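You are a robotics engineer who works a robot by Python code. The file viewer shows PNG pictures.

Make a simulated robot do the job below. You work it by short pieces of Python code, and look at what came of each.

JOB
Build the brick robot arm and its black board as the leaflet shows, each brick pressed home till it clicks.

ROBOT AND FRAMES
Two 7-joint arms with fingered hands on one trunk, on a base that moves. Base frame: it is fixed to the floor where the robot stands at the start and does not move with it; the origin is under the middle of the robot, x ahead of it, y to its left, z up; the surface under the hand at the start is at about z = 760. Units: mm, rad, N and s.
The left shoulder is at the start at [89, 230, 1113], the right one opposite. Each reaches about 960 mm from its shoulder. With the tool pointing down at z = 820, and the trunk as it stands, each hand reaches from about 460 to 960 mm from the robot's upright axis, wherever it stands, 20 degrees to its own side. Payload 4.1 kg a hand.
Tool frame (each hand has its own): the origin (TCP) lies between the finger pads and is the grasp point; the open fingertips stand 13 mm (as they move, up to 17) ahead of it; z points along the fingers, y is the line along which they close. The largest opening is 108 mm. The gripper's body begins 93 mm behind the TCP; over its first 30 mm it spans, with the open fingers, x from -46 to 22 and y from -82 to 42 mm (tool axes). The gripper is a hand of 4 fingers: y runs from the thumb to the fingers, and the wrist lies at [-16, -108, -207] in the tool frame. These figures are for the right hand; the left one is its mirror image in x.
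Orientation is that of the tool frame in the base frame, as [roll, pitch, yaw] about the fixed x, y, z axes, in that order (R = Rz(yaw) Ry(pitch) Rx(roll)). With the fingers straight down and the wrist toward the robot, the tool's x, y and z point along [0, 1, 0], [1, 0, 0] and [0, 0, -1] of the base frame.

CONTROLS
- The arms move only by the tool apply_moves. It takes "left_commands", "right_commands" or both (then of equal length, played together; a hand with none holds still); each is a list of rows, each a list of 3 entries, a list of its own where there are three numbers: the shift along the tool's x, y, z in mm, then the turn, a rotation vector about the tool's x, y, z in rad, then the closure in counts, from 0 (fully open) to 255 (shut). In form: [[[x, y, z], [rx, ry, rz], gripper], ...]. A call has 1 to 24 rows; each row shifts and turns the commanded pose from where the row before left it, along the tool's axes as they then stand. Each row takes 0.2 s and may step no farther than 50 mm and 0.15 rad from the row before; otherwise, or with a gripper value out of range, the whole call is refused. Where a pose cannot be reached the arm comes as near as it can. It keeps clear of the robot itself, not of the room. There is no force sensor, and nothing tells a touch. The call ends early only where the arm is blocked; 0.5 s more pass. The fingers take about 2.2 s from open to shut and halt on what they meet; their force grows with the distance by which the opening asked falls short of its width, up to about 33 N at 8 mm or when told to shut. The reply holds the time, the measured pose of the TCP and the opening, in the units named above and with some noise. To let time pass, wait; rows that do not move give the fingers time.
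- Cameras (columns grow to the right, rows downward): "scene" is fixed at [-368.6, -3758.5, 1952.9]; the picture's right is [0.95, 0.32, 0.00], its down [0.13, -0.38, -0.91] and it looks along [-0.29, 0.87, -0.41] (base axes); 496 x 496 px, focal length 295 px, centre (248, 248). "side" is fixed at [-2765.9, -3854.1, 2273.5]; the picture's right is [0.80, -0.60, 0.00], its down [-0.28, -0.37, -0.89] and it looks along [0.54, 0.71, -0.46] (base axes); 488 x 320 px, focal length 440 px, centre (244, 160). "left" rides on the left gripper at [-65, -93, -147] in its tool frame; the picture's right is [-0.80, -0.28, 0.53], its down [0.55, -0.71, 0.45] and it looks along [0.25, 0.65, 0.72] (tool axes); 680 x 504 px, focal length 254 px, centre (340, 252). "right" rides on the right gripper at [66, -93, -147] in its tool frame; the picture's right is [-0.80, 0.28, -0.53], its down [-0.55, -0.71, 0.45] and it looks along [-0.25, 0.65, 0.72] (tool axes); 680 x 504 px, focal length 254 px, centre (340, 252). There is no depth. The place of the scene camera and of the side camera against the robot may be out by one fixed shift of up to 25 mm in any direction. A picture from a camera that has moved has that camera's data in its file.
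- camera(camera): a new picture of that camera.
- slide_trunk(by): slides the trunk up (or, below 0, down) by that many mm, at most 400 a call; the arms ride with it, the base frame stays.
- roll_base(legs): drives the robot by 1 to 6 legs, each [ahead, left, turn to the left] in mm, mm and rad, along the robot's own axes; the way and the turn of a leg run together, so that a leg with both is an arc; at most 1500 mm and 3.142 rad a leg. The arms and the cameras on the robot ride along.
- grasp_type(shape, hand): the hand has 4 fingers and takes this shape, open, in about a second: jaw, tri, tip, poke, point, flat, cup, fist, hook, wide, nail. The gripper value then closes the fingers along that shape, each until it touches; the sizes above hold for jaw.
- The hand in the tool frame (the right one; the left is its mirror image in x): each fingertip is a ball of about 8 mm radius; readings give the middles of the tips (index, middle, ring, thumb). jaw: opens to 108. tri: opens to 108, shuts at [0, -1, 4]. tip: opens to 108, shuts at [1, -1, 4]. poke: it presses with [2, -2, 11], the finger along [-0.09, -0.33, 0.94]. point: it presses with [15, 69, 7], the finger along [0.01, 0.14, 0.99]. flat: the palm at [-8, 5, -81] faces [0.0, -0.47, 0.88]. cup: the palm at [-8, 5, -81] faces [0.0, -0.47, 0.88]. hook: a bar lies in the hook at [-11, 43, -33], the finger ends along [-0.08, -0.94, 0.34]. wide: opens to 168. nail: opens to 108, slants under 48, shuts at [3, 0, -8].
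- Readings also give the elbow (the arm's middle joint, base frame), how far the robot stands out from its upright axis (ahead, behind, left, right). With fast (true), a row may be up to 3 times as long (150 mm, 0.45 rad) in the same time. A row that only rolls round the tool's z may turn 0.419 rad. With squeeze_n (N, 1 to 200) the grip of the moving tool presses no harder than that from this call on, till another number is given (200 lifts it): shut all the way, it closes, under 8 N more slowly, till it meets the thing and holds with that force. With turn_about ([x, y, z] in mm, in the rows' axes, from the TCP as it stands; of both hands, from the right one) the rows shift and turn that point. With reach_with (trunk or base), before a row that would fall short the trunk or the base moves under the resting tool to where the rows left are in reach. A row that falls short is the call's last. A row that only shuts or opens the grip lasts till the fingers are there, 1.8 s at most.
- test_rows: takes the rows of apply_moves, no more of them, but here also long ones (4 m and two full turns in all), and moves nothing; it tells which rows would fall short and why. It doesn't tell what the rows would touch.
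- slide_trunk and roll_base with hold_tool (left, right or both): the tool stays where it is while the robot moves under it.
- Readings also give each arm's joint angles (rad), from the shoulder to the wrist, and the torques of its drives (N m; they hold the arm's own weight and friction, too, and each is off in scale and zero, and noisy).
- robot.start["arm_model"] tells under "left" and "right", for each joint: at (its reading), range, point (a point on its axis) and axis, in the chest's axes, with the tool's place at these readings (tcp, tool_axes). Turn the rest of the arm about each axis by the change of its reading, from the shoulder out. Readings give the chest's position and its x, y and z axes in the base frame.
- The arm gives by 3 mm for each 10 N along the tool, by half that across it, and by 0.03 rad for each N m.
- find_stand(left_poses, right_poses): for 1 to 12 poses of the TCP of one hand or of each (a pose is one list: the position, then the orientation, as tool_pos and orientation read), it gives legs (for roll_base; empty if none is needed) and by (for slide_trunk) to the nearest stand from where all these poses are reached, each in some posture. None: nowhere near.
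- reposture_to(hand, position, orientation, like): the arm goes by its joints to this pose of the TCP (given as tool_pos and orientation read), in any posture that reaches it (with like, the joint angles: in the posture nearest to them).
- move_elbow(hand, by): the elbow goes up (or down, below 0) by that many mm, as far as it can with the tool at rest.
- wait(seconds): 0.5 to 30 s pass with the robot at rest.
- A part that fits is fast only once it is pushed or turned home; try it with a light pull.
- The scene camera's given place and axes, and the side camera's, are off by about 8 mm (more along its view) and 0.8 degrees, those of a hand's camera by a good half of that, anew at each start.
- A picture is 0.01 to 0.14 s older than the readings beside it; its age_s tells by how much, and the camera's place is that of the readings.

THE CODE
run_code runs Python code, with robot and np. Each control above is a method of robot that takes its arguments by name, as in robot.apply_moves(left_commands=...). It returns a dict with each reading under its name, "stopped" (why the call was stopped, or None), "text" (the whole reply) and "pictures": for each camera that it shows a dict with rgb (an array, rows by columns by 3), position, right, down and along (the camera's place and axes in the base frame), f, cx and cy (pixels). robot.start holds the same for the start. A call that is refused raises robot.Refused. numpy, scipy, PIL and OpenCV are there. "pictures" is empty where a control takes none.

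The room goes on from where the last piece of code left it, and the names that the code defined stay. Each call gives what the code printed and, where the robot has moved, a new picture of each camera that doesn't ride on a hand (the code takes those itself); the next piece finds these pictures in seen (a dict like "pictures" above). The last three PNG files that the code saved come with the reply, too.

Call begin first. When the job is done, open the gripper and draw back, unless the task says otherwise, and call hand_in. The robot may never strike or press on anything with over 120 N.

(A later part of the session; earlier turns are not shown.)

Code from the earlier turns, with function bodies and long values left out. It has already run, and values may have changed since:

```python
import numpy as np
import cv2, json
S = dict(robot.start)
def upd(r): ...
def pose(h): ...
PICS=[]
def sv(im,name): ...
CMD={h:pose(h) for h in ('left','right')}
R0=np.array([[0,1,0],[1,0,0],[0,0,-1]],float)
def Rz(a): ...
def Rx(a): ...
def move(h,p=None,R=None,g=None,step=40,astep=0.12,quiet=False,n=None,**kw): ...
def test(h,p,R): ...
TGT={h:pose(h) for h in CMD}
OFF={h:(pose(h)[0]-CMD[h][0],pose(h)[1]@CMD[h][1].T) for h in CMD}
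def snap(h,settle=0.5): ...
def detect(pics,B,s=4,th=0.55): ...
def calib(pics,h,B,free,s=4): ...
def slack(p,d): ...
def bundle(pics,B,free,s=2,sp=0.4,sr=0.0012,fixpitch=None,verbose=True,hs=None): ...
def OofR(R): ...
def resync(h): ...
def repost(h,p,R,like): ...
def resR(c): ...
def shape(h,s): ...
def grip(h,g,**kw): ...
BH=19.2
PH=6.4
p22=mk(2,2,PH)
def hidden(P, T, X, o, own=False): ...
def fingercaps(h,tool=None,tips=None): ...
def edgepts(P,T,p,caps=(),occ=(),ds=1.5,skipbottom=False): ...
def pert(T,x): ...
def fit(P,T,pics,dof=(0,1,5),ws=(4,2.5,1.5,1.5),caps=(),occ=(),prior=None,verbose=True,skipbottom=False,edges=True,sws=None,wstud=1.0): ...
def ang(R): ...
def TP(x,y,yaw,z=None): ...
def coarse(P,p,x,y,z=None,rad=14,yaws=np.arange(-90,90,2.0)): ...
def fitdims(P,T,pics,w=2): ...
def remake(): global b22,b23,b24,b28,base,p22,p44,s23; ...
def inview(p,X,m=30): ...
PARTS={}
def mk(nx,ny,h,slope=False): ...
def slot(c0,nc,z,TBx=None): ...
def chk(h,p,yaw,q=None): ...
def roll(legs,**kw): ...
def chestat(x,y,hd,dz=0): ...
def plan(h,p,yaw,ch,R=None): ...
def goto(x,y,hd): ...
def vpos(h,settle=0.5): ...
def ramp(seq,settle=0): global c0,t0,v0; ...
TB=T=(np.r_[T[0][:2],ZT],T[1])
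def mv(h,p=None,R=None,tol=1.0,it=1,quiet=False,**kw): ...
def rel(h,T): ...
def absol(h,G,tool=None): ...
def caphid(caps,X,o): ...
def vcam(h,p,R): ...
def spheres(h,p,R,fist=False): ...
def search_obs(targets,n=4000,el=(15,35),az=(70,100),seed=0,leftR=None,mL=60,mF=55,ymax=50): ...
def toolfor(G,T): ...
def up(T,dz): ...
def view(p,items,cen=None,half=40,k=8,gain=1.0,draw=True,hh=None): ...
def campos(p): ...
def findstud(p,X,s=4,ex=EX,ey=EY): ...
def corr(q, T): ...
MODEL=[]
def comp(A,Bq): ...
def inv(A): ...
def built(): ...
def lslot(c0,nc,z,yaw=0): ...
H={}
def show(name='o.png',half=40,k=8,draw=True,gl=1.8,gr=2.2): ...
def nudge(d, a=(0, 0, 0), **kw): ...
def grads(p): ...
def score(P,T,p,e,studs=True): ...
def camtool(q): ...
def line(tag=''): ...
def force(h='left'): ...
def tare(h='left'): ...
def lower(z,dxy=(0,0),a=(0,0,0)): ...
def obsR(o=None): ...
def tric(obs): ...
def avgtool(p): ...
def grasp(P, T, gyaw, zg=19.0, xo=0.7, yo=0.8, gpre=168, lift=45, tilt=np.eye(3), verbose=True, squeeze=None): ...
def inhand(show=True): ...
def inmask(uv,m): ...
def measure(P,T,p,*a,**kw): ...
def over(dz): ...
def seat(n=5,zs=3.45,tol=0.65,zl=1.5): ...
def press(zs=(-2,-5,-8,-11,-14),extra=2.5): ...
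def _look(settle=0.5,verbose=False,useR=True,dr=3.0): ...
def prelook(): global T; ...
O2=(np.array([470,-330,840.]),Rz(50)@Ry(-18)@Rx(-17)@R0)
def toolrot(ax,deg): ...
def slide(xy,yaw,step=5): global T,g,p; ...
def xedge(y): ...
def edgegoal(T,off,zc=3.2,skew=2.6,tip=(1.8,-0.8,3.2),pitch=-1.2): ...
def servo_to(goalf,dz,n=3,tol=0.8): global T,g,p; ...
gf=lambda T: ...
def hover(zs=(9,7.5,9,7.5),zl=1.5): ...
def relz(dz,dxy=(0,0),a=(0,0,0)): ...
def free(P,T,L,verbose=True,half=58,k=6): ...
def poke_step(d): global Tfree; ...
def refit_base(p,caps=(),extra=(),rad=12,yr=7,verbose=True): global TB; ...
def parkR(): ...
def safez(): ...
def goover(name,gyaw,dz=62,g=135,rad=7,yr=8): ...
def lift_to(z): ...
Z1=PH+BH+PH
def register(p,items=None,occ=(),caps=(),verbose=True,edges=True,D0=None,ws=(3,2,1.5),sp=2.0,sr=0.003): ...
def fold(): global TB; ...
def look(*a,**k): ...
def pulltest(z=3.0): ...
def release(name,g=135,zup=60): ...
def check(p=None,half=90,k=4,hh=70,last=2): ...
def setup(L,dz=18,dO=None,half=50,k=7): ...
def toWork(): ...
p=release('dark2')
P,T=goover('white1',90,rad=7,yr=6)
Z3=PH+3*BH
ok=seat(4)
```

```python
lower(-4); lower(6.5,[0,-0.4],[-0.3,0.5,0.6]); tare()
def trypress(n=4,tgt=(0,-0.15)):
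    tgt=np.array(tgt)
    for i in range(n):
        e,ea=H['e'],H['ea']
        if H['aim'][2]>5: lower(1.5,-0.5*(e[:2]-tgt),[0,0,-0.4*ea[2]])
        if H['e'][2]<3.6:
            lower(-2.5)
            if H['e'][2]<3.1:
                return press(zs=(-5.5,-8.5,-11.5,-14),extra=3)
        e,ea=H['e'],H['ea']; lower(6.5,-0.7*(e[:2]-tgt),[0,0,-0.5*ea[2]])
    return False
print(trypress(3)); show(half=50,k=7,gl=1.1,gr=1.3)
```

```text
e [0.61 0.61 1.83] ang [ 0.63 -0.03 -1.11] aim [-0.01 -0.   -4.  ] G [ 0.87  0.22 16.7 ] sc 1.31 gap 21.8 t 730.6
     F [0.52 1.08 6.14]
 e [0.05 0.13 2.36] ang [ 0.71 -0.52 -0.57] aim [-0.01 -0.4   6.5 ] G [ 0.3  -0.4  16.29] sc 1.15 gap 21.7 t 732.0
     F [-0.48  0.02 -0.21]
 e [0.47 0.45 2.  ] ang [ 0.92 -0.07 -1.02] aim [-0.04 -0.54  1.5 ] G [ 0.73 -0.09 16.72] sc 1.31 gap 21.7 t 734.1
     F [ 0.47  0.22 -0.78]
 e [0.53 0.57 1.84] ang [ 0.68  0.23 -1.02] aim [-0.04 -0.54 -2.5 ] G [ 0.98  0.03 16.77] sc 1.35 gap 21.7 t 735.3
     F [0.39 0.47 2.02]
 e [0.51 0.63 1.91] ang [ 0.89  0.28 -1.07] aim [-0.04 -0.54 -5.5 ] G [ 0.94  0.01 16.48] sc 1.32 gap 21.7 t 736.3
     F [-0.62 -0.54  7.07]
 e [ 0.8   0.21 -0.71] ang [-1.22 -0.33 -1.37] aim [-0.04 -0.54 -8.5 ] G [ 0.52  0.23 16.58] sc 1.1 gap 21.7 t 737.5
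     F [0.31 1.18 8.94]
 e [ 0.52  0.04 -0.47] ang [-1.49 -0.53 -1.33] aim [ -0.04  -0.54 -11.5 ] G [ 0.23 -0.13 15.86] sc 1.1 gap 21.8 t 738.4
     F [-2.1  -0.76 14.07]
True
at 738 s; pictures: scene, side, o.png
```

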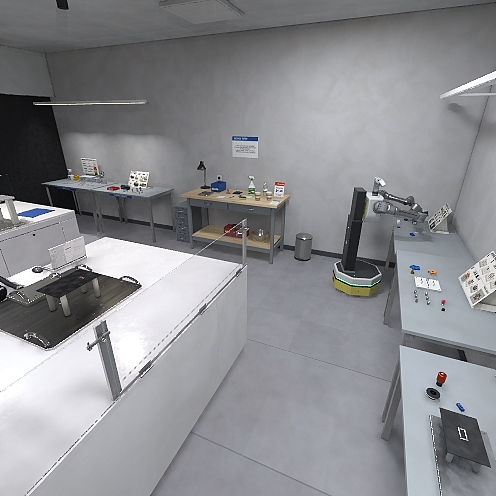

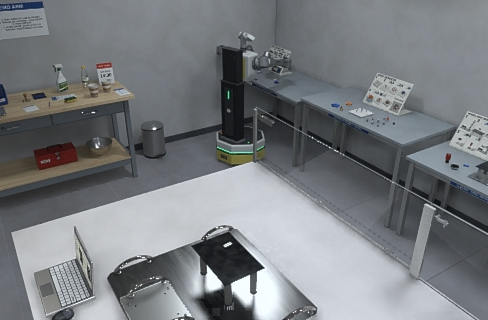

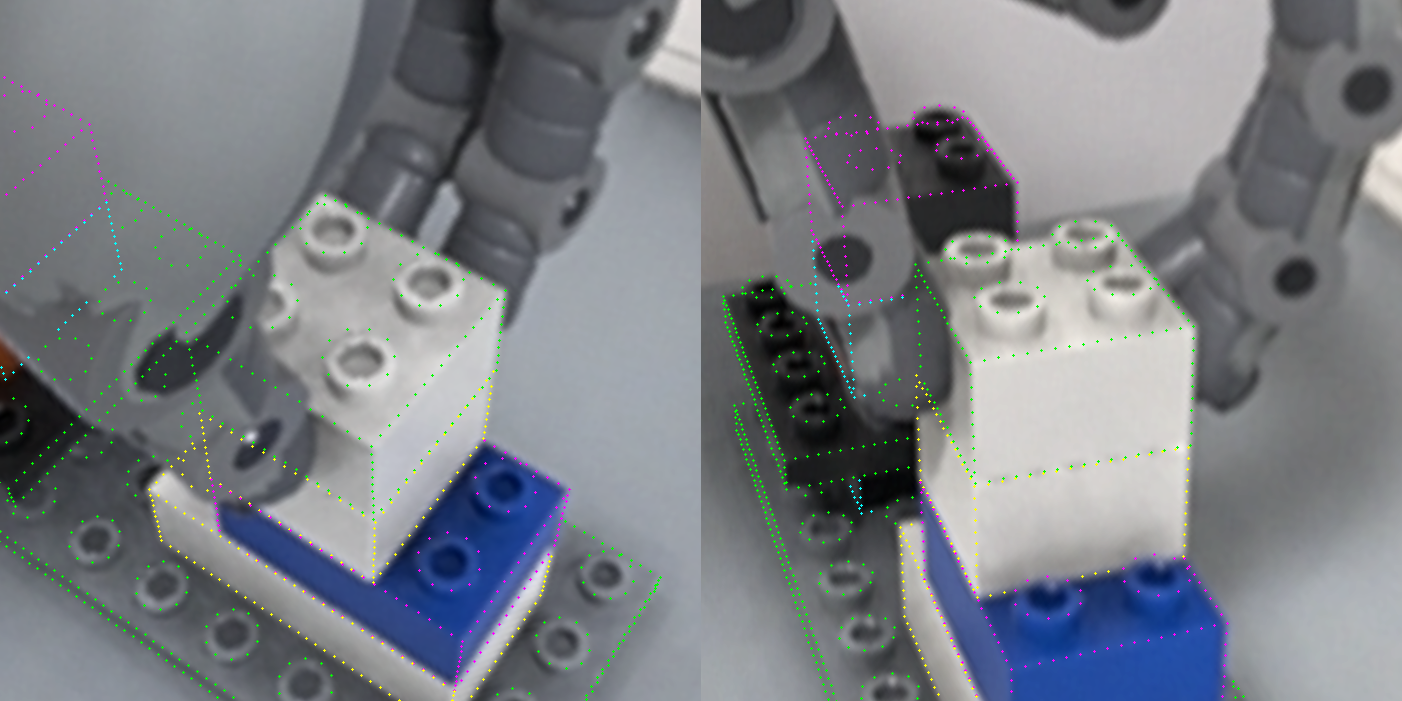

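```python
lower(-14.5); lower(-7); 
def release(name,g=135,zup=60,zr=-1.5):
    lower(zr); fold(); H['folded']=True; grip('left',g); upd(robot.wait(seconds=0.5)); MODEL.append((name,H['P'],H['L']))
    move('left',CMD['left'][0]+[0,0,zup],step=15,quiet=True); TGT['left']=(CMD['left'][0]+OFF['left'][0],OFF['left'][1]@CMD['left'][1])
    mv('left',[TB[0][0]-5,285,max(safez(),TGT['left'][0][2])],quiet=True)
    p=snap('left'); refit_base(p,caps=fingercaps('left'),rad=7,yr=5); return p
p=release('white1',zr=-3.5); check(p,last=3,hh=80)
```

```text
e [ 0.5  -0.04 -0.43] ang [-1.71 -0.53 -1.36] aim [ -0.04  -0.54 -14.5 ] G [ 0.35 -0.21 15.49] sc 1.06 gap 21.8 t 739.5
     F [ 1.    1.93 18.95]
 e [ 0.55  0.06 -0.35] ang [-1.41 -0.68 -1.35] aim [-0.04 -0.54 -7.  ] G [ 0.48  0.03 16.07] sc 1.05 gap 21.8 t 740.7
     F [ 2.25 -1.23  7.11]
 e [ 0.42 -0.14 -0.49] ang [-1.35 -0.34 -1.19] aim [-0.04 -0.54 -3.5 ] G [ 0.46 -0.13 16.21] sc 1.05 gap 21.8 t 741.9
     F [ 0.4  -0.13  2.26]
plate coarse [  0.74 501.01 205.24 -10.8 ] studs 26 -> [500.48 205.7  760.76] [ -0.07   0.01 -10.75] n (617, 24) med 0.29
meds 0.24 0.25
white2 [-0.05  0.06 -0.19] [-0.38 -0.19  0.57]
dark2 [-0.02  0.38 -0.21] [ 0.44  0.03 -0.48]
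white1 [0.07 0.04 0.  ] [ 0.2  -0.18 -0.06]
at 747 s; pictures: scene, side, chk.png
```

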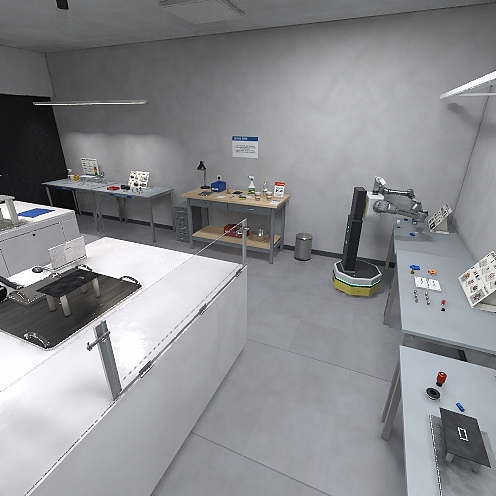

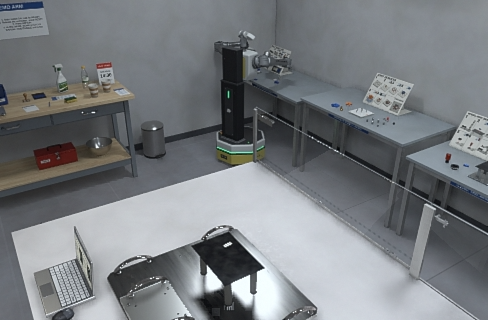

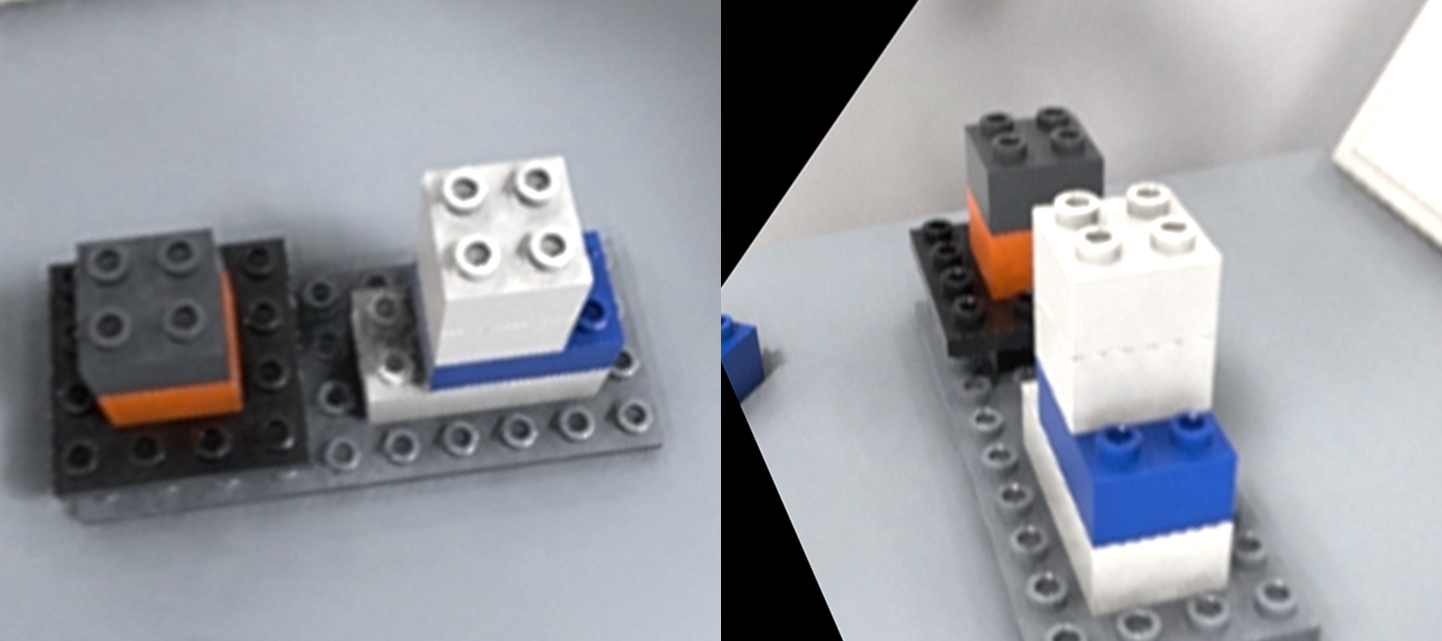

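```python
parkR()
P,T=goover('blue22',0); print(S['left_elbow'])
grasp(P,T,0,zg=17); lift_to(safez()+25)
Z4=Z1+2*BH
setup(lslot(1,2,Z4,0),dO=[-10,0,Z4+3])
```

```text
right at [ 523.1 -450.   941.2] e [3.1 0.  1.2] [-0.09 -0.21  0.16] gap 0.4 el [251.8, -805.1, 1132.6] t 750.2
left at [407.5 277.3 822.8] e [-3.63 -1.58  1.  ] [ 0.15  0.18 -0.02] gap 50.8 el [2.0, 345.0, 1065.8] t 754.1
coarse [411.33 277.88 759.8 ] [ 0.    0.   41.87] 0.75
fit [411.39 278.18 759.8 ] rpy [ 0.    0.   42.63] n [(119, 4)] med 0.2 sd [0.07 0.08 0.   0.   0.   0.35]
[0.744, 1.396, -0.967, 2.068, 0.73, -1.297, 1.536]
[2.0, 345.0, 1065.8]
pre-grasp err [ 0.58 -1.66  2.24] [ 0.29 -0.17  0.29]
pre-grasp err [-0.04  0.75 -0.38] [-0.19  0.1  -0.03]
gap 22.5 [[-10.5, 19.6, 2.5], [10.5, 20.9, 4.2], [27.1, -6.2, -70.3], [0.9, -20.0, 3.3]]
fit [412.31 277.15 804.95] rpy [ 0.08 -0.45 42.08] n [(77, 2)] med 0.15 sd [0.28 0.61 0.95 0.59 0.53 0.4 ]
G [ 0.2   1.12 17.46] [ 0.15 -0.67 -0.42] gap 23.1 [[-9.5, 20.2, 4.4], [11.3, 21.0, 4.2], [27.7, -4.0, -71.1], [0.9, -21.5, 3.2]]
right at [551.8  -1.9 902.8] e [-0.2 -1.9  1.4] [-0.36  0.28 -0.19] gap 0.4 el [402.9, -436.6, 1034.6] t 770.6
left at [508.8 255.6 864.4] e [ 0.3   2.74 -1.27] [ 0.2  -0.04 -0.21] gap 23.2 el [61.2, 329.0, 1058.4] t 771.5
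reg right [-0.35 -0.14 -0.94] [ 0.05 -0.14  0.07] n (666, 19) med 0.31
reg left [-0.6  -0.21 -0.59] [-0.07 -0.07  0.1 ] n (630, 21) med 0.3
fit [508.19 254.48 847.31] rpy [ -0.04   1.1  -11.88] n [(78, 2)] med 0.22 sd [0.31 0.13 0.32 0.4  0.62 0.33]
reg right [-0.46  0.05 -0.4 ] [-0.04 -0.13  0.06] n (653, 20) med 0.27
depth -0.5 [0.75 0.79 0.83 0.87 0.95 1.03 1.11 1.17 1.22 1.25 1.25 1.22 1.15 1.06 0.96 0.85 0.77 0.71 0.66 0.62 0.58 0.56 0.53 0.51 0.52]
fit [507.77 254.28 848.25] rpy [ -0.16   0.98 -11.85] n [(77, 2), (92, 3)] med 0.31 sd [0.13 0.11 0.13 0.34 0.34 0.26]
 e [-1.94  1.07 18.01] ang [-0.1   0.89 -1.07] aim None G [-0.37  0.21 16.43] sc 1.23 gap 23.2 t 773.6
at 774 s; pictures: scene, side, o.png
```

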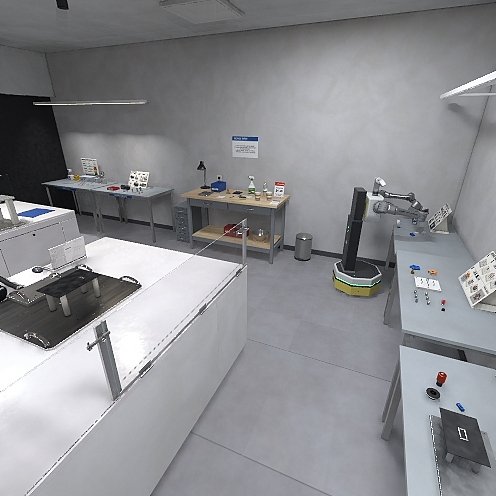

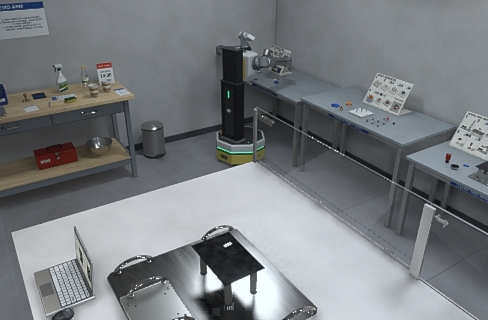

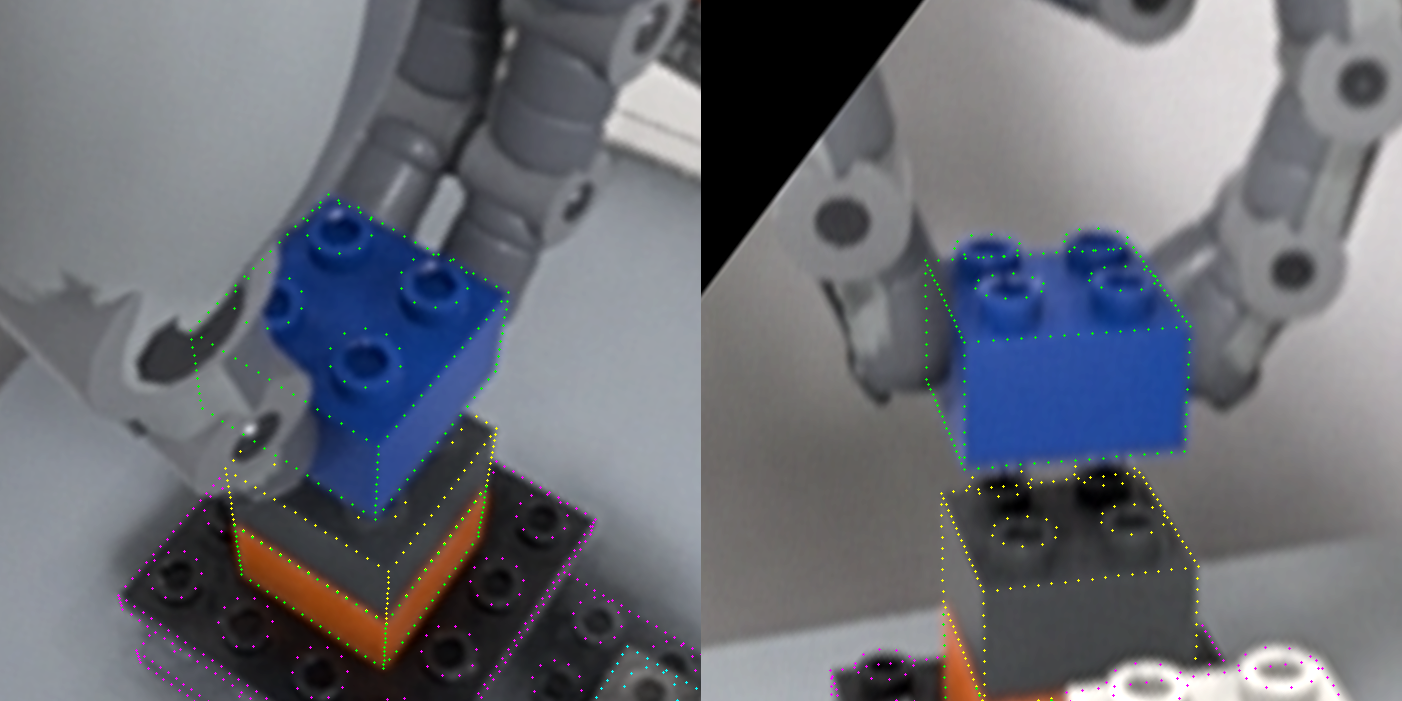

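```python
hover(); print(trypress(4,tgt=(0,0.1))); show(half=50,k=7,gl=1.2,gr=1.5)
```

```text
start e [-1.83  1.15 17.91] ang [-0.08  0.79 -1.16] aim [-1.83  1.15 17.91] G [-0.31  0.36 16.55] sc 1.22 gap 23.2 t 774.1
 e [ 0.64 -0.16  8.63] ang [-0.53  0.58  0.24] aim [ 0.4  -0.1   8.77] G [-0.29  0.33 16.96] sc 1.24 gap 23.2 t 775.3
 e [0.27 0.36 7.64] ang [0.38 0.16 0.21] aim [0.12 0.16 7.56] G [-0.25  0.31 16.94] sc 1.23 gap 23.3 t 776.6
 e [ 0.34 -0.32  9.39] ang [0.4  0.24 0.24] aim [ 0.15 -0.14  9.18] G [-0.23  0.35 17.03] sc 1.23 gap 23.5 t 778.6
 e [ 0.66 -0.68  8.03] ang [-0.05  0.01  0.12] aim [ 0.3  -0.31  7.74] G [-0.2   0.34 16.95] sc 1.22 gap 23.5 t 779.8
 e [ 0.4  -1.1   5.78] ang [ 0.23 -0.06  0.29] aim [0. 0. 6.] G [-0.09  0.25 16.9 ] sc 1.23 gap 23.5 t 781.0
 e [ 0.62 -1.37  3.49] ang [-0.29  0.22 -0.3 ] aim [-0.18  0.5   1.5 ] G [-0.24  0.17 16.83] sc 1.21 gap 23.5 t 782.2
     F [0.12 1.16 2.27]
 e [ 0.57 -1.45  3.32] ang [-0.1   0.44 -1.75] aim [-0.18  0.5  -2.5 ] G [-0.64 -0.2  16.28] sc 1.23 gap 23.8 t 783.4
     F [0.59 1.86 8.85]
 e [ 0.34 -0.78  7.72] ang [-0.37  0.02 -0.49] aim [-0.58  1.58  6.5 ] G [-0.62 -0.08 16.66] sc 1.22 gap 23.9 t 784.6
     F [0.22 0.98 0.15]
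 e [-0.89  0.37  3.43] ang [-0.48 -0.34 -0.69] aim [-0.75  2.02  1.5 ] G [-0.62  0.08 16.7 ] sc 1.22 gap 23.9 t 785.9
     F [-1.3   1.06  1.5 ]
 e [-0.84  0.21  3.38] ang [-0.5  -0.3  -0.56] aim [-0.75  2.02 -2.5 ] G [-0.61 -0.16 16.25] sc 1.22 gap 23.7 t 787.1
     F [-2.03  1.24  7.92]
 e [ 0.43 -0.32  7.13] ang [-0.3  -0.11  0.05] aim [-0.16  1.95  6.5 ] G [-0.64 -0.15 16.58] sc 1.21 gap 23.8 t 788.3
     F [ 2.1   1.11 -1.07]
 e [0.09 0.06 2.66] ang [ 0.06 -0.18 -0.15] aim [-0.38  2.15  1.5 ] G [-0.45 -0.06 16.5 ] sc 1.24 gap 23.8 t 789.5
     F [0.48 1.1  2.38]
 e [0.11 0.13 2.21] ang [ 0.69 -0.49 -0.37] aim [-0.38  2.15 -2.5 ] G [-0.28  0.03 16.15] sc 1.21 gap 23.5 t 790.7
     F [0.97 1.26 7.54]
 e [-0.05 -0.17 -0.41] ang [-0.89 -0.12 -0.18] aim [-0.38  2.15 -5.5 ] G [-0.9  -0.3  15.92] sc 1.2 gap 23.5 t 791.9
     F [-2.09 -0.36  9.36]
 e [-0.07 -0.14 -0.43] ang [-0.74 -0.01 -0.26] aim [-0.38  2.15 -8.5 ] G [-0.81 -0.21 15.84] sc 1.23 gap 23.5 t 793.1
     F [ 1.32  0.77 11.6 ]
True
at 793 s; pictures: scene, side, o.png
```

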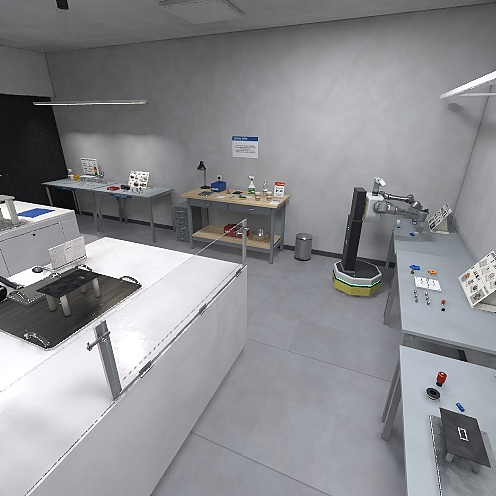

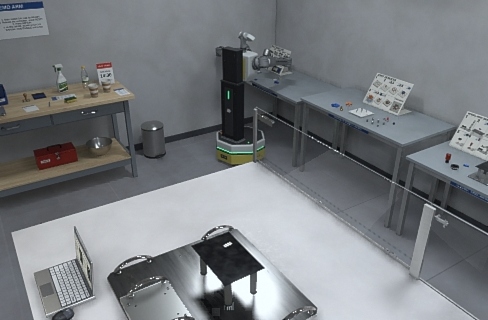

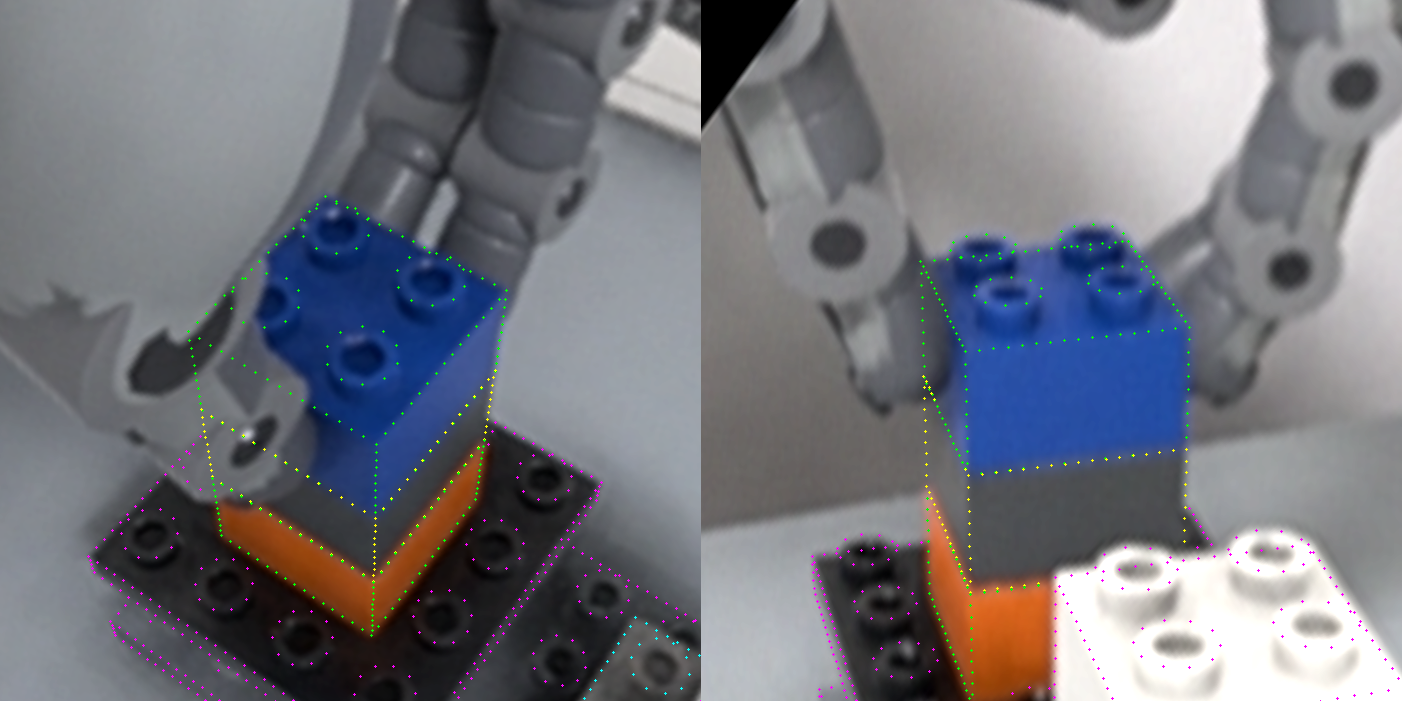

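```python
lower(-11.5); lower(-5); p=release('blue22'); check(p,last=2,hh=85)
parkR(); mv('left',[470,0,safez()+10],Rz(-5)@R0)
goto(-300,-330,10)
PARTS['bplate']=(p22,TP(287,-48,16))
P,T=goover('bplate',0,dz=55,rad=9,yr=9); print(S['left_elbow'])
```

```text
e [-0.07 -0.13 -0.47] ang [-0.77 -0.1  -0.3 ] aim [ -0.38   2.15 -11.5 ] G [-0.9  -0.35 15.51] sc 1.21 gap 24.4 t 794.3
     F [ 0.94  1.38 16.04]
 e [-0.02 -0.03 -0.53] ang [-0.45 -0.19 -0.24] aim [-0.38  2.15 -5.  ] G [-0.66 -0.21 16.24] sc 1.21 gap 24.1 t 795.5
     F [3.19 2.83 6.39]
 e [-0.01 -0.03 -0.47] ang [-0.57 -0.17 -0.23] aim [-0.38  2.15 -1.5 ] G [-0.83 -0.26 16.47] sc 1.26 gap 23.7 t 796.9
     F [1.39 0.28 0.75]
plate coarse [  0.76 499.8  206.86 -11.45] studs 26 -> [499.92 207.03 759.87] [  0.06   0.1  -11.09] n (572, 24) med 0.28
meds 0.25 0.3
white1 [ 0.07  0.03 -0.15] [ 0.12  0.   -0.36]
blue22 [-0.    0.19 -0.22] [ 0.2   0.12 -0.2 ]
right at [ 517.9 -451.7  939.6] e [-2.1 -1.7 -0.4] [ 0.11 -0.11 -0.18] gap 0.4 el [249.1, -811.3, 1125.8] t 805.2
left at [471.5  -0.6 924.9] e [ 1.5 -0.6  0.5] [ 0.16 -0.16 -0.09] gap 52.0 el [147.9, 278.8, 1048.3] t 807.8
base [-300.4, -331.8, 0.171] [286.5, -71.9, 924.5] [318.4, -526.2, 940.3] 810.3
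left at [286.8 -47.9 814.8] e [-0.2  0.1  0. ] [ 0.16  0.26 -0.29] gap 52.0 el [-31.9, 203.6, 980.1] t 813.0
coarse [290.4 -47.4 759.8] [ 0.   0.  17.5] 0.6
fit [290.64 -47.49 759.8 ] rpy [ 0.    0.   17.48] n [(97, 4)] med 0.44 sd [0.07 0.07 0.   0.   0.   0.36]
[0.932, 0.929, -1.066, 2.142, 0.613, -1.527, 1.433]
[-31.9, 203.6, 980.1]
at 814 s; pictures: scene, side, chk.png, o.png
```

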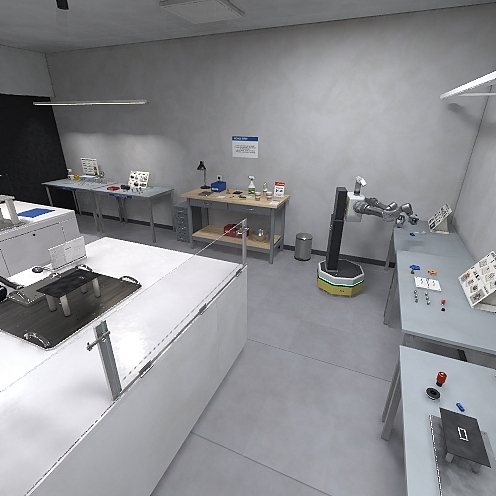

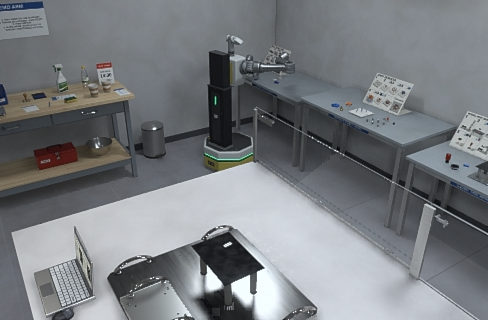

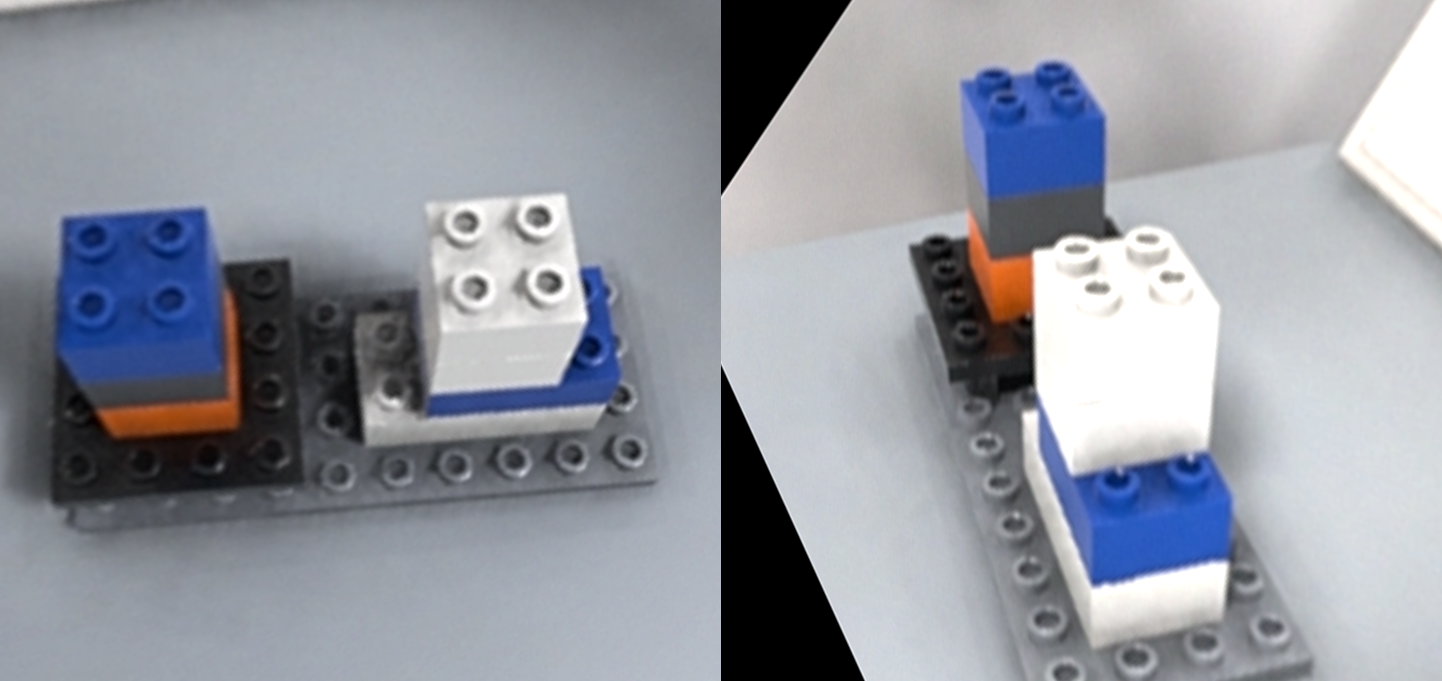

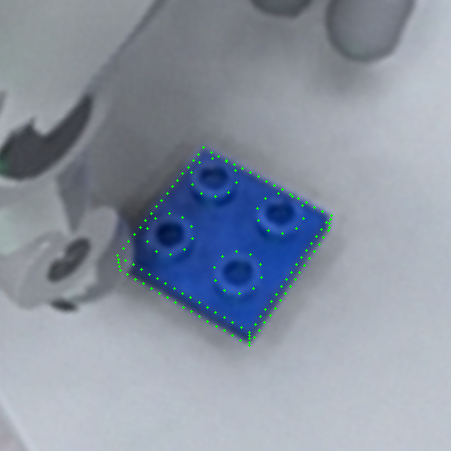

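```python
shape('left','nail'); grip('left',153); upd(robot.wait(seconds=0.5)); print(S['left_finger_gap'],S['left_fingertips'])
mv('right',[400,-300,900],O2[1],quiet=True); mv('right',[385,-285,835],O2[1])
def nailgoal(T):
    Rg=Rz(ang(T[1])[2]+1.5)@R0@toolrot('x',-1.0); return T[0]+[0,0,9.3]-Rg@np.array([0.3,-0.3,-8.6]),Rg
pg,Rg=nailgoal(T); mv('left',pg+[0,0,14],Rg,step=10); upd(robot.wait(seconds=0.5)); tare()
servo_to(nailgoal,5,n=2); servo_to(nailgoal,0.3,n=1)
move('left',CMD['left'][0]+[0,0,-2],quiet=True); p,g=prelook(); pR=snap('right',0)
sv(np.hstack([view(p,[(P,T)],half=45,k=7,gain=1.3),view(pR,[(P,T)],half=45,k=7,gain=1.4,draw=False)]),'o.png')
```

```text
43.2 [[-0.3, 28.9, -7.6], [10.4, -3.9, -51.3], [26.8, -8.0, -60.1], [1.3, -29.1, -9.5]]
right at [ 385.4 -284.9  835.8] e [0.4 0.1 0.8] [ 0.19 -0.05 -0.25] gap 0.4 el [150.9, -709.4, 968.8] t 820.6
left at [289.9 -49.2 773.4] e [-1.26 -1.57 -1.11] [-0.1  -0.23 -0.06] gap 43.2 el [-36.7, 195.9, 951.4] t 822.1
err [-0.92 -1.49  8.35] [-0.13 -0.2  -0.84] F [-1.02 -0.13  0.75] part [291.12 -46.54] 18.2
err [-2.12 -0.33  0.18] [-0.17  0.02  0.3 ] F [ 0.52  0.52 -0.43] part [291.67 -47.24] 18.0
err [1.61 0.83 0.2 ] [-0.12 -0.11  0.37] F [-1.1   0.65  1.04] part [290.74 -47.1 ] 17.9
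err [1.57 0.85 4.9 ] [-0.12 -0.11  0.4 ] F [-0.41  0.5   0.34] part [290.77 -47.11] 17.8
err [-2.06 -1.24  0.79] [ 0.21  0.28 -0.05] F [-1.14 -0.01  1.44] part [291.54 -47.11] 17.9
part in tool [0.17 2.07 0.85] [-0.28  0.83 -1.33] z 0.8 2.1 cmd -1.2 F [-1.03  0.59  4.74] [ -1.5  29.1  -8.2  10.4  -3.9 -51.3   1.3 -29.1  -9.5]
at 828 s; pictures: scene, side, o.png
```

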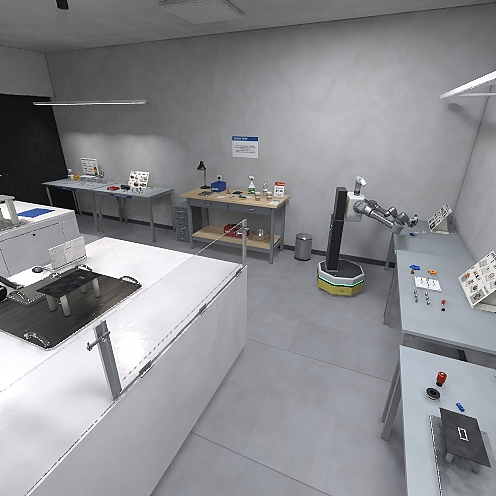

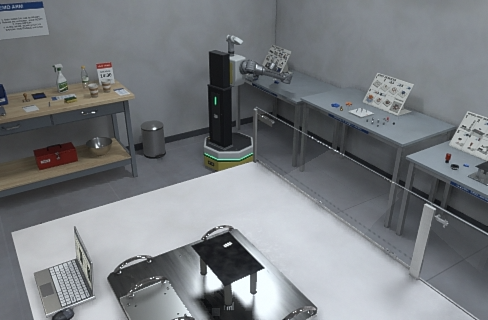

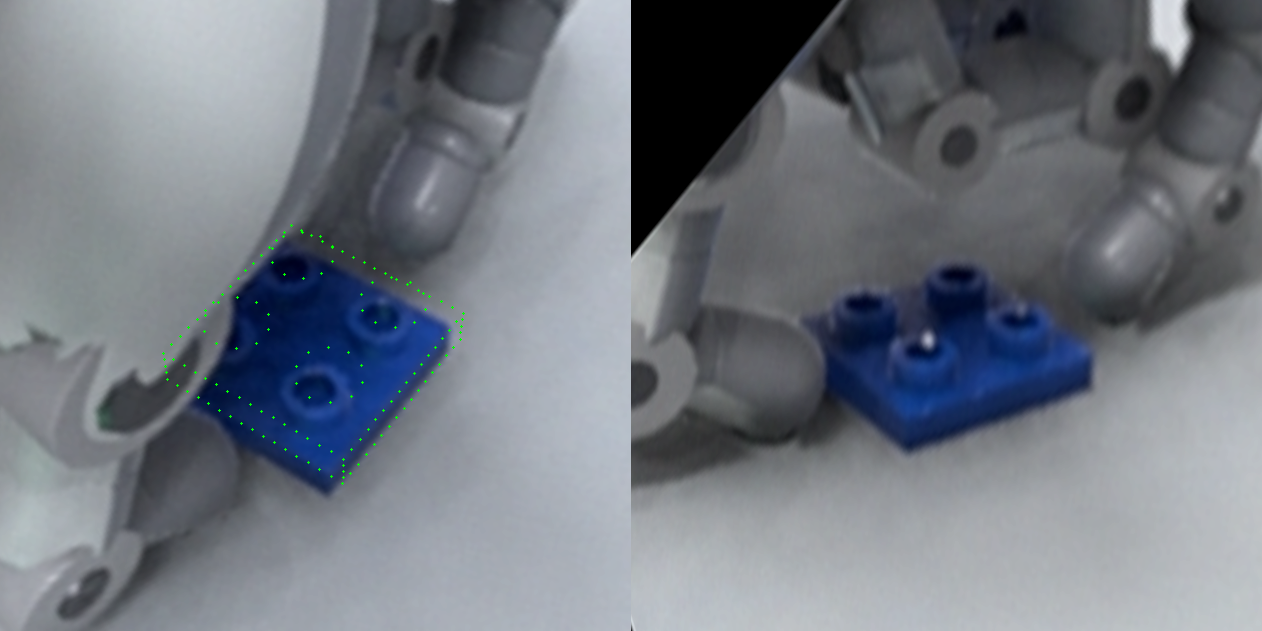

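```python
import inspect
print(pose('left'))
```

```text
(array([291.5, -47.3, 761.9]), array([[-0.33,  0.94,  0.01],
       [ 0.94,  0.33,  0.01],
       [ 0.01,  0.02, -1.  ]]))
at 828 s; pictures: none, as the robot has not moved
```

```python
grip('left',255,squeeze_n=5); upd(robot.wait(seconds=0.6))
print('gap',S['left_finger_gap'],S['left_fingertips'],force())
p=snap('left'); ct=camtool(p)
T=fit(P,T,[p],dof=range(6),caps=fingercaps('left',ct),prior=[3,3,1,3,3,5],ws=(4,2.5,1.5)); g=comp(inv(ct),T)
print(T[0],ang(T[1]),g[0])
pr=snap('right',0)
sv(np.hstack([view(p,[(P,T)],half=40,k=7,gain=1.3),view(pr,[(P,T)],half=40,k=7,gain=1.5,draw=False)]),'o.png')
```

```text
gap 28.4 [[-1.9, 20.1, -8.3], [10.0, -4.7, -55.0], [27.0, -7.5, -62.6], [0.2, -22.3, -8.5]] [-1.51  1.29  2.93]
fit [290.17 -47.46 759.78] rpy [ 0.02 -0.69 16.95] n [(13, 0)] med 0.13 sd [0.89 2.88 0.95 2.93 1.57 2.85]
[290.17 -47.46 759.78] [ 0.02 -0.69 16.95] [0.91 0.73 1.61]
at 830 s; pictures: scene, side, o.png
```

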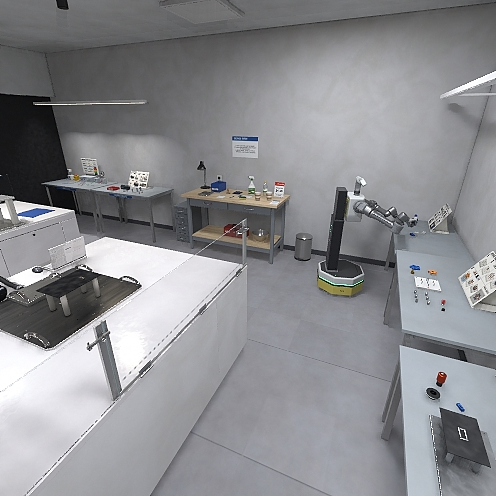

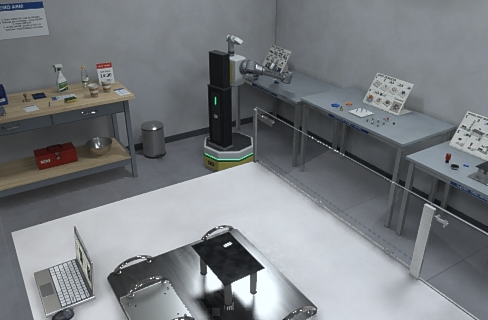

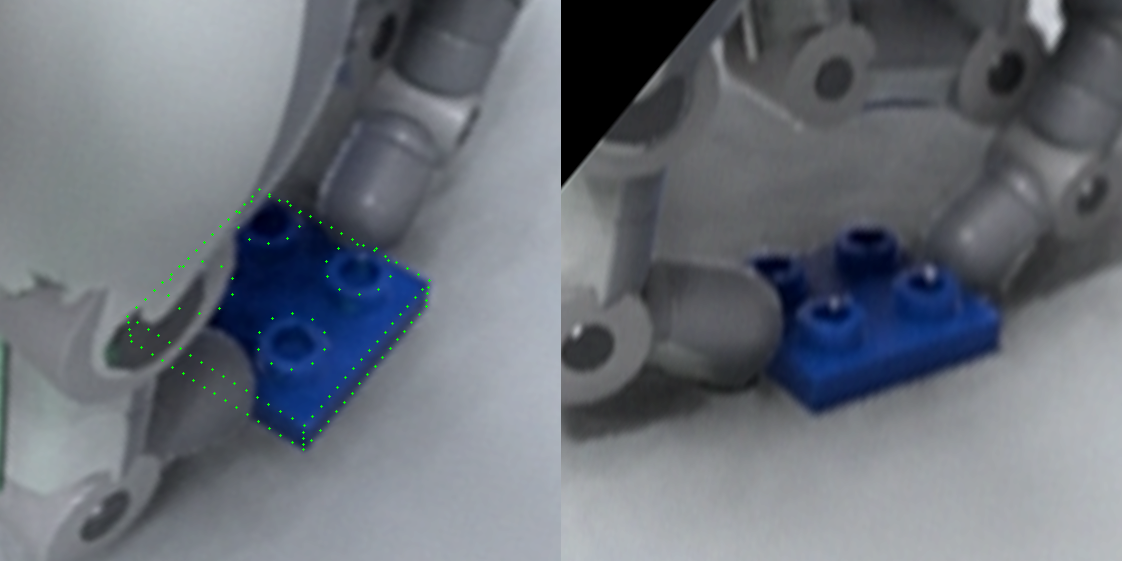

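```python
move('left',CMD['left'][0]+[0,0,8],step=8,quiet=True)
upd(robot.wait(seconds=0.6))
print('gap',S['left_finger_gap'],S['left_fingertips'],force())
p=snap('left'); ct=camtool(p)
pr=snap('right',0)
sv(np.hstack([view(p,[(P,comp(ct,g))],half=40,k=7,gain=1.3),view(pr,[(P,T)],half=40,k=7,gain=1.5,draw=False)]),'o.png')
```

```text
gap 25.7 [[-1.9, 20.1, -8.3], [9.4, -3.5, -60.3], [26.9, -5.9, -70.6], [0.0, -21.7, -8.4]] [-1.   -0.07  0.38]
at 832 s; pictures: scene, side, o.png
```

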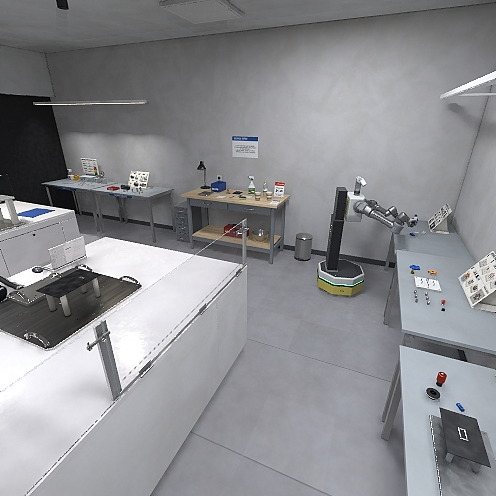

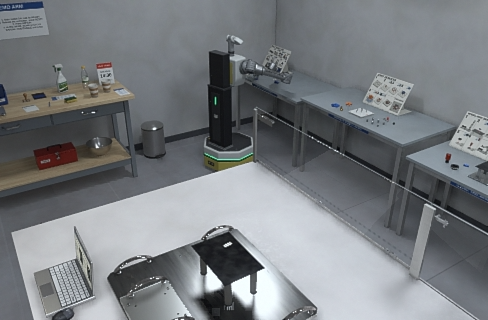

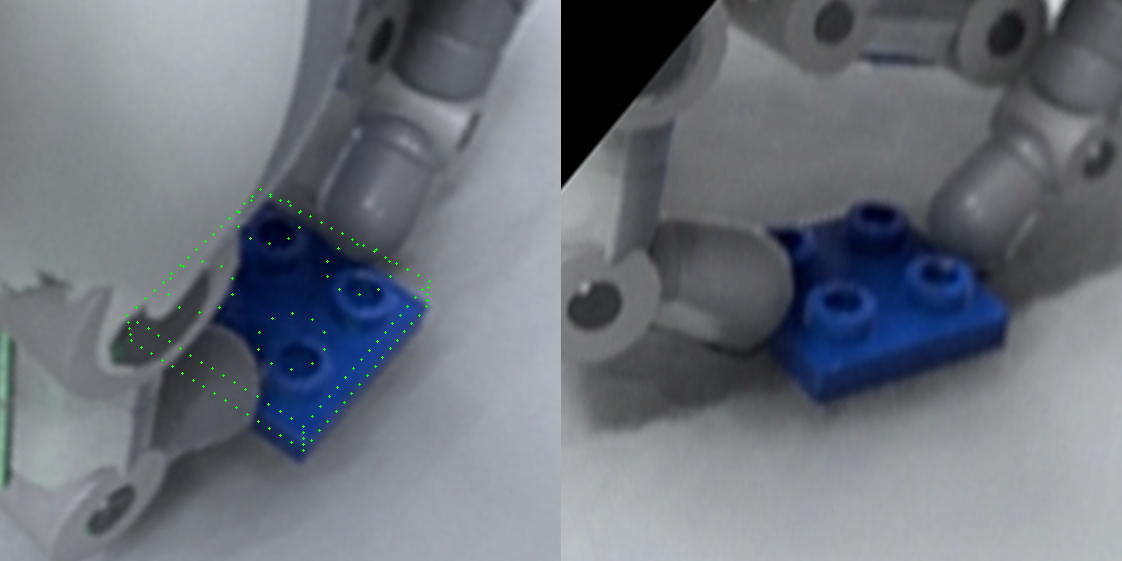

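```python
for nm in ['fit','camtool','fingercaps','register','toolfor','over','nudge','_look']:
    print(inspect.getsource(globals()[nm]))
caps=fingercaps('left',ct)
for a in (0,8,16):
    T0=comp(ct,g); T0=(T0[0]+[0,0,-2],T0[1]@Rx(-a))
    Th=fit(P,T0,[p],dof=range(6),caps=caps,prior=[3,3,4,15,8,5],ws=(5,4,2.5,1.5))
sv(np.hstack([view(p,[(P,Th)],half=40,k=7,gain=1.3),view(pr,[(P,Th)],half=40,k=7,gain=1.5,draw=True)]),'o.png')
```

```text
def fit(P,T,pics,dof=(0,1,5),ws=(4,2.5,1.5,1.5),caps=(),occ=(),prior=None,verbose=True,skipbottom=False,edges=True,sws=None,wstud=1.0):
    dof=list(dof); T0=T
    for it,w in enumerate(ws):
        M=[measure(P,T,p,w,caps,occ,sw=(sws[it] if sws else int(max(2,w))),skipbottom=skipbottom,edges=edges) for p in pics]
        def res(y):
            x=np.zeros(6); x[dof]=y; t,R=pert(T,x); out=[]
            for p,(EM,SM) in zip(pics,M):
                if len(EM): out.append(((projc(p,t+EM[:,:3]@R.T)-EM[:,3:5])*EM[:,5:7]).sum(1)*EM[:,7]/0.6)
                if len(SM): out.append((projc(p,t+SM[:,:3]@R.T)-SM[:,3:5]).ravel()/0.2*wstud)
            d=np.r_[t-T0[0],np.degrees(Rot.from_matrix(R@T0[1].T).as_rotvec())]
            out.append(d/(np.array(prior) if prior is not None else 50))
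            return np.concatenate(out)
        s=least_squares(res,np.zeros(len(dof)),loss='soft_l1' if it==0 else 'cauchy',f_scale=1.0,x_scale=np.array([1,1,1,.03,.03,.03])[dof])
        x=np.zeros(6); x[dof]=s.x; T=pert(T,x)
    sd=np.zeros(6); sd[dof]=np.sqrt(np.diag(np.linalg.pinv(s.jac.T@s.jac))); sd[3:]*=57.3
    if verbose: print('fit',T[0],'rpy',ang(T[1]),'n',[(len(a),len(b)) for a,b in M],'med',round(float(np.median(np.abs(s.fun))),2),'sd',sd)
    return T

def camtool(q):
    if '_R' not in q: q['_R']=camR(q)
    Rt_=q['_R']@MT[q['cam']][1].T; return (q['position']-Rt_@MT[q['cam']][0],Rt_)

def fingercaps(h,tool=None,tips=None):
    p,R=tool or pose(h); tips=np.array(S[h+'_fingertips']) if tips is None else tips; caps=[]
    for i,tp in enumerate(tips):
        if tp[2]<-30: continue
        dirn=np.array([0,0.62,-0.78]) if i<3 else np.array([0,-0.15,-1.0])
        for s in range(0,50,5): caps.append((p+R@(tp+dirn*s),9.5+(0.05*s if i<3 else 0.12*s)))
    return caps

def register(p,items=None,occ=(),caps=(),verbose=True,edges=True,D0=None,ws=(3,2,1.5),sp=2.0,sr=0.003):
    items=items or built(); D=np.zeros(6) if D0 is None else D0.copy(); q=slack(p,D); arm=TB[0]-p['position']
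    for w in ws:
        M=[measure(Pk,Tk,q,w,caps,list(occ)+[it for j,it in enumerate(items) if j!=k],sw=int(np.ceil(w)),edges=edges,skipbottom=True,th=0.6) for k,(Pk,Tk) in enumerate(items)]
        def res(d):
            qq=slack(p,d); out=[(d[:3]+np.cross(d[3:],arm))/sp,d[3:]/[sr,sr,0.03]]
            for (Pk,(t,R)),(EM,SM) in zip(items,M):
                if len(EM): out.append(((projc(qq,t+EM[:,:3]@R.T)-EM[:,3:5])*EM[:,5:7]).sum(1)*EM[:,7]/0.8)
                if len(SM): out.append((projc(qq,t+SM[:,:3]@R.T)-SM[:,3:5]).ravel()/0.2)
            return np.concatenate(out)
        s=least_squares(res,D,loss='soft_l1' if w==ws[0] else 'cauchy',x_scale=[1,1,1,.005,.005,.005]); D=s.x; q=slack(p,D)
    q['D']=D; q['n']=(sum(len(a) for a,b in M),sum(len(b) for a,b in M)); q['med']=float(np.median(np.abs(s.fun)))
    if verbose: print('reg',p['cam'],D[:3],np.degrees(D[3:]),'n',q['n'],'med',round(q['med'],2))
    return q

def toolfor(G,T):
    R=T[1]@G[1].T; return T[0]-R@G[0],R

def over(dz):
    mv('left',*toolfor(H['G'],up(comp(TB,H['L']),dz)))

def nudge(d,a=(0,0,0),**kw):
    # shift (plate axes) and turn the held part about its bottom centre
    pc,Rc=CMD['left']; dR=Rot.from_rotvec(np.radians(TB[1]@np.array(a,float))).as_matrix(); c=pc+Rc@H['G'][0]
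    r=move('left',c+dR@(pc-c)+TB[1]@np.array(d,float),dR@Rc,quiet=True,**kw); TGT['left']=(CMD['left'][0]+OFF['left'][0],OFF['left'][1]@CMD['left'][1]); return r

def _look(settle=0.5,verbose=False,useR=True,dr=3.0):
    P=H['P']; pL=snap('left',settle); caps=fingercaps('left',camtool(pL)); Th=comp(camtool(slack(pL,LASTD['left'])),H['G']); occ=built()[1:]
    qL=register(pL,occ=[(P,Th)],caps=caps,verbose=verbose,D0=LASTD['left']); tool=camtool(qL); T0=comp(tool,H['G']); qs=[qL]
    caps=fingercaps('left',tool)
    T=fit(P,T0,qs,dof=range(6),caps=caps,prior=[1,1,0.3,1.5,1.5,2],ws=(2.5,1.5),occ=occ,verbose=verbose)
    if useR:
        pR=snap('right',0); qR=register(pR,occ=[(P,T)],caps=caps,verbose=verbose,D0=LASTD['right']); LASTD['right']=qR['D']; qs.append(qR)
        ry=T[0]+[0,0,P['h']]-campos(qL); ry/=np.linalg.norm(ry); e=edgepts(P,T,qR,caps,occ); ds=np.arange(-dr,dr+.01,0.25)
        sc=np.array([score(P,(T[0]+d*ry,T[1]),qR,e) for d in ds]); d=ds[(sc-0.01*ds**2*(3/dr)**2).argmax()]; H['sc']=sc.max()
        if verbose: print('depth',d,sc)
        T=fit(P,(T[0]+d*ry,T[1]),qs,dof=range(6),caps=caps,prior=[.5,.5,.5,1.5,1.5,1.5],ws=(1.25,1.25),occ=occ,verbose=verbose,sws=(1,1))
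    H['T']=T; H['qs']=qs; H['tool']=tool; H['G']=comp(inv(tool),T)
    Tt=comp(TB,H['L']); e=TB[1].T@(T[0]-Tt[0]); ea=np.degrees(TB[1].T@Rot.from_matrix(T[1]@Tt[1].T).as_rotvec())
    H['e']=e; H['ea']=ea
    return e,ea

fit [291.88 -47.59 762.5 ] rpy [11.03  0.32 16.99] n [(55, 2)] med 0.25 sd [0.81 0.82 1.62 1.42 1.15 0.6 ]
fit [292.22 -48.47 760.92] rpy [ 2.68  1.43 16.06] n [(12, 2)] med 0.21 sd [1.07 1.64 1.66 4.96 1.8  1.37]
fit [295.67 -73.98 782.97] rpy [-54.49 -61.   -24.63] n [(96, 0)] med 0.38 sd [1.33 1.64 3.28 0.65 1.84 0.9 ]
at 832 s; pictures: o.png
```

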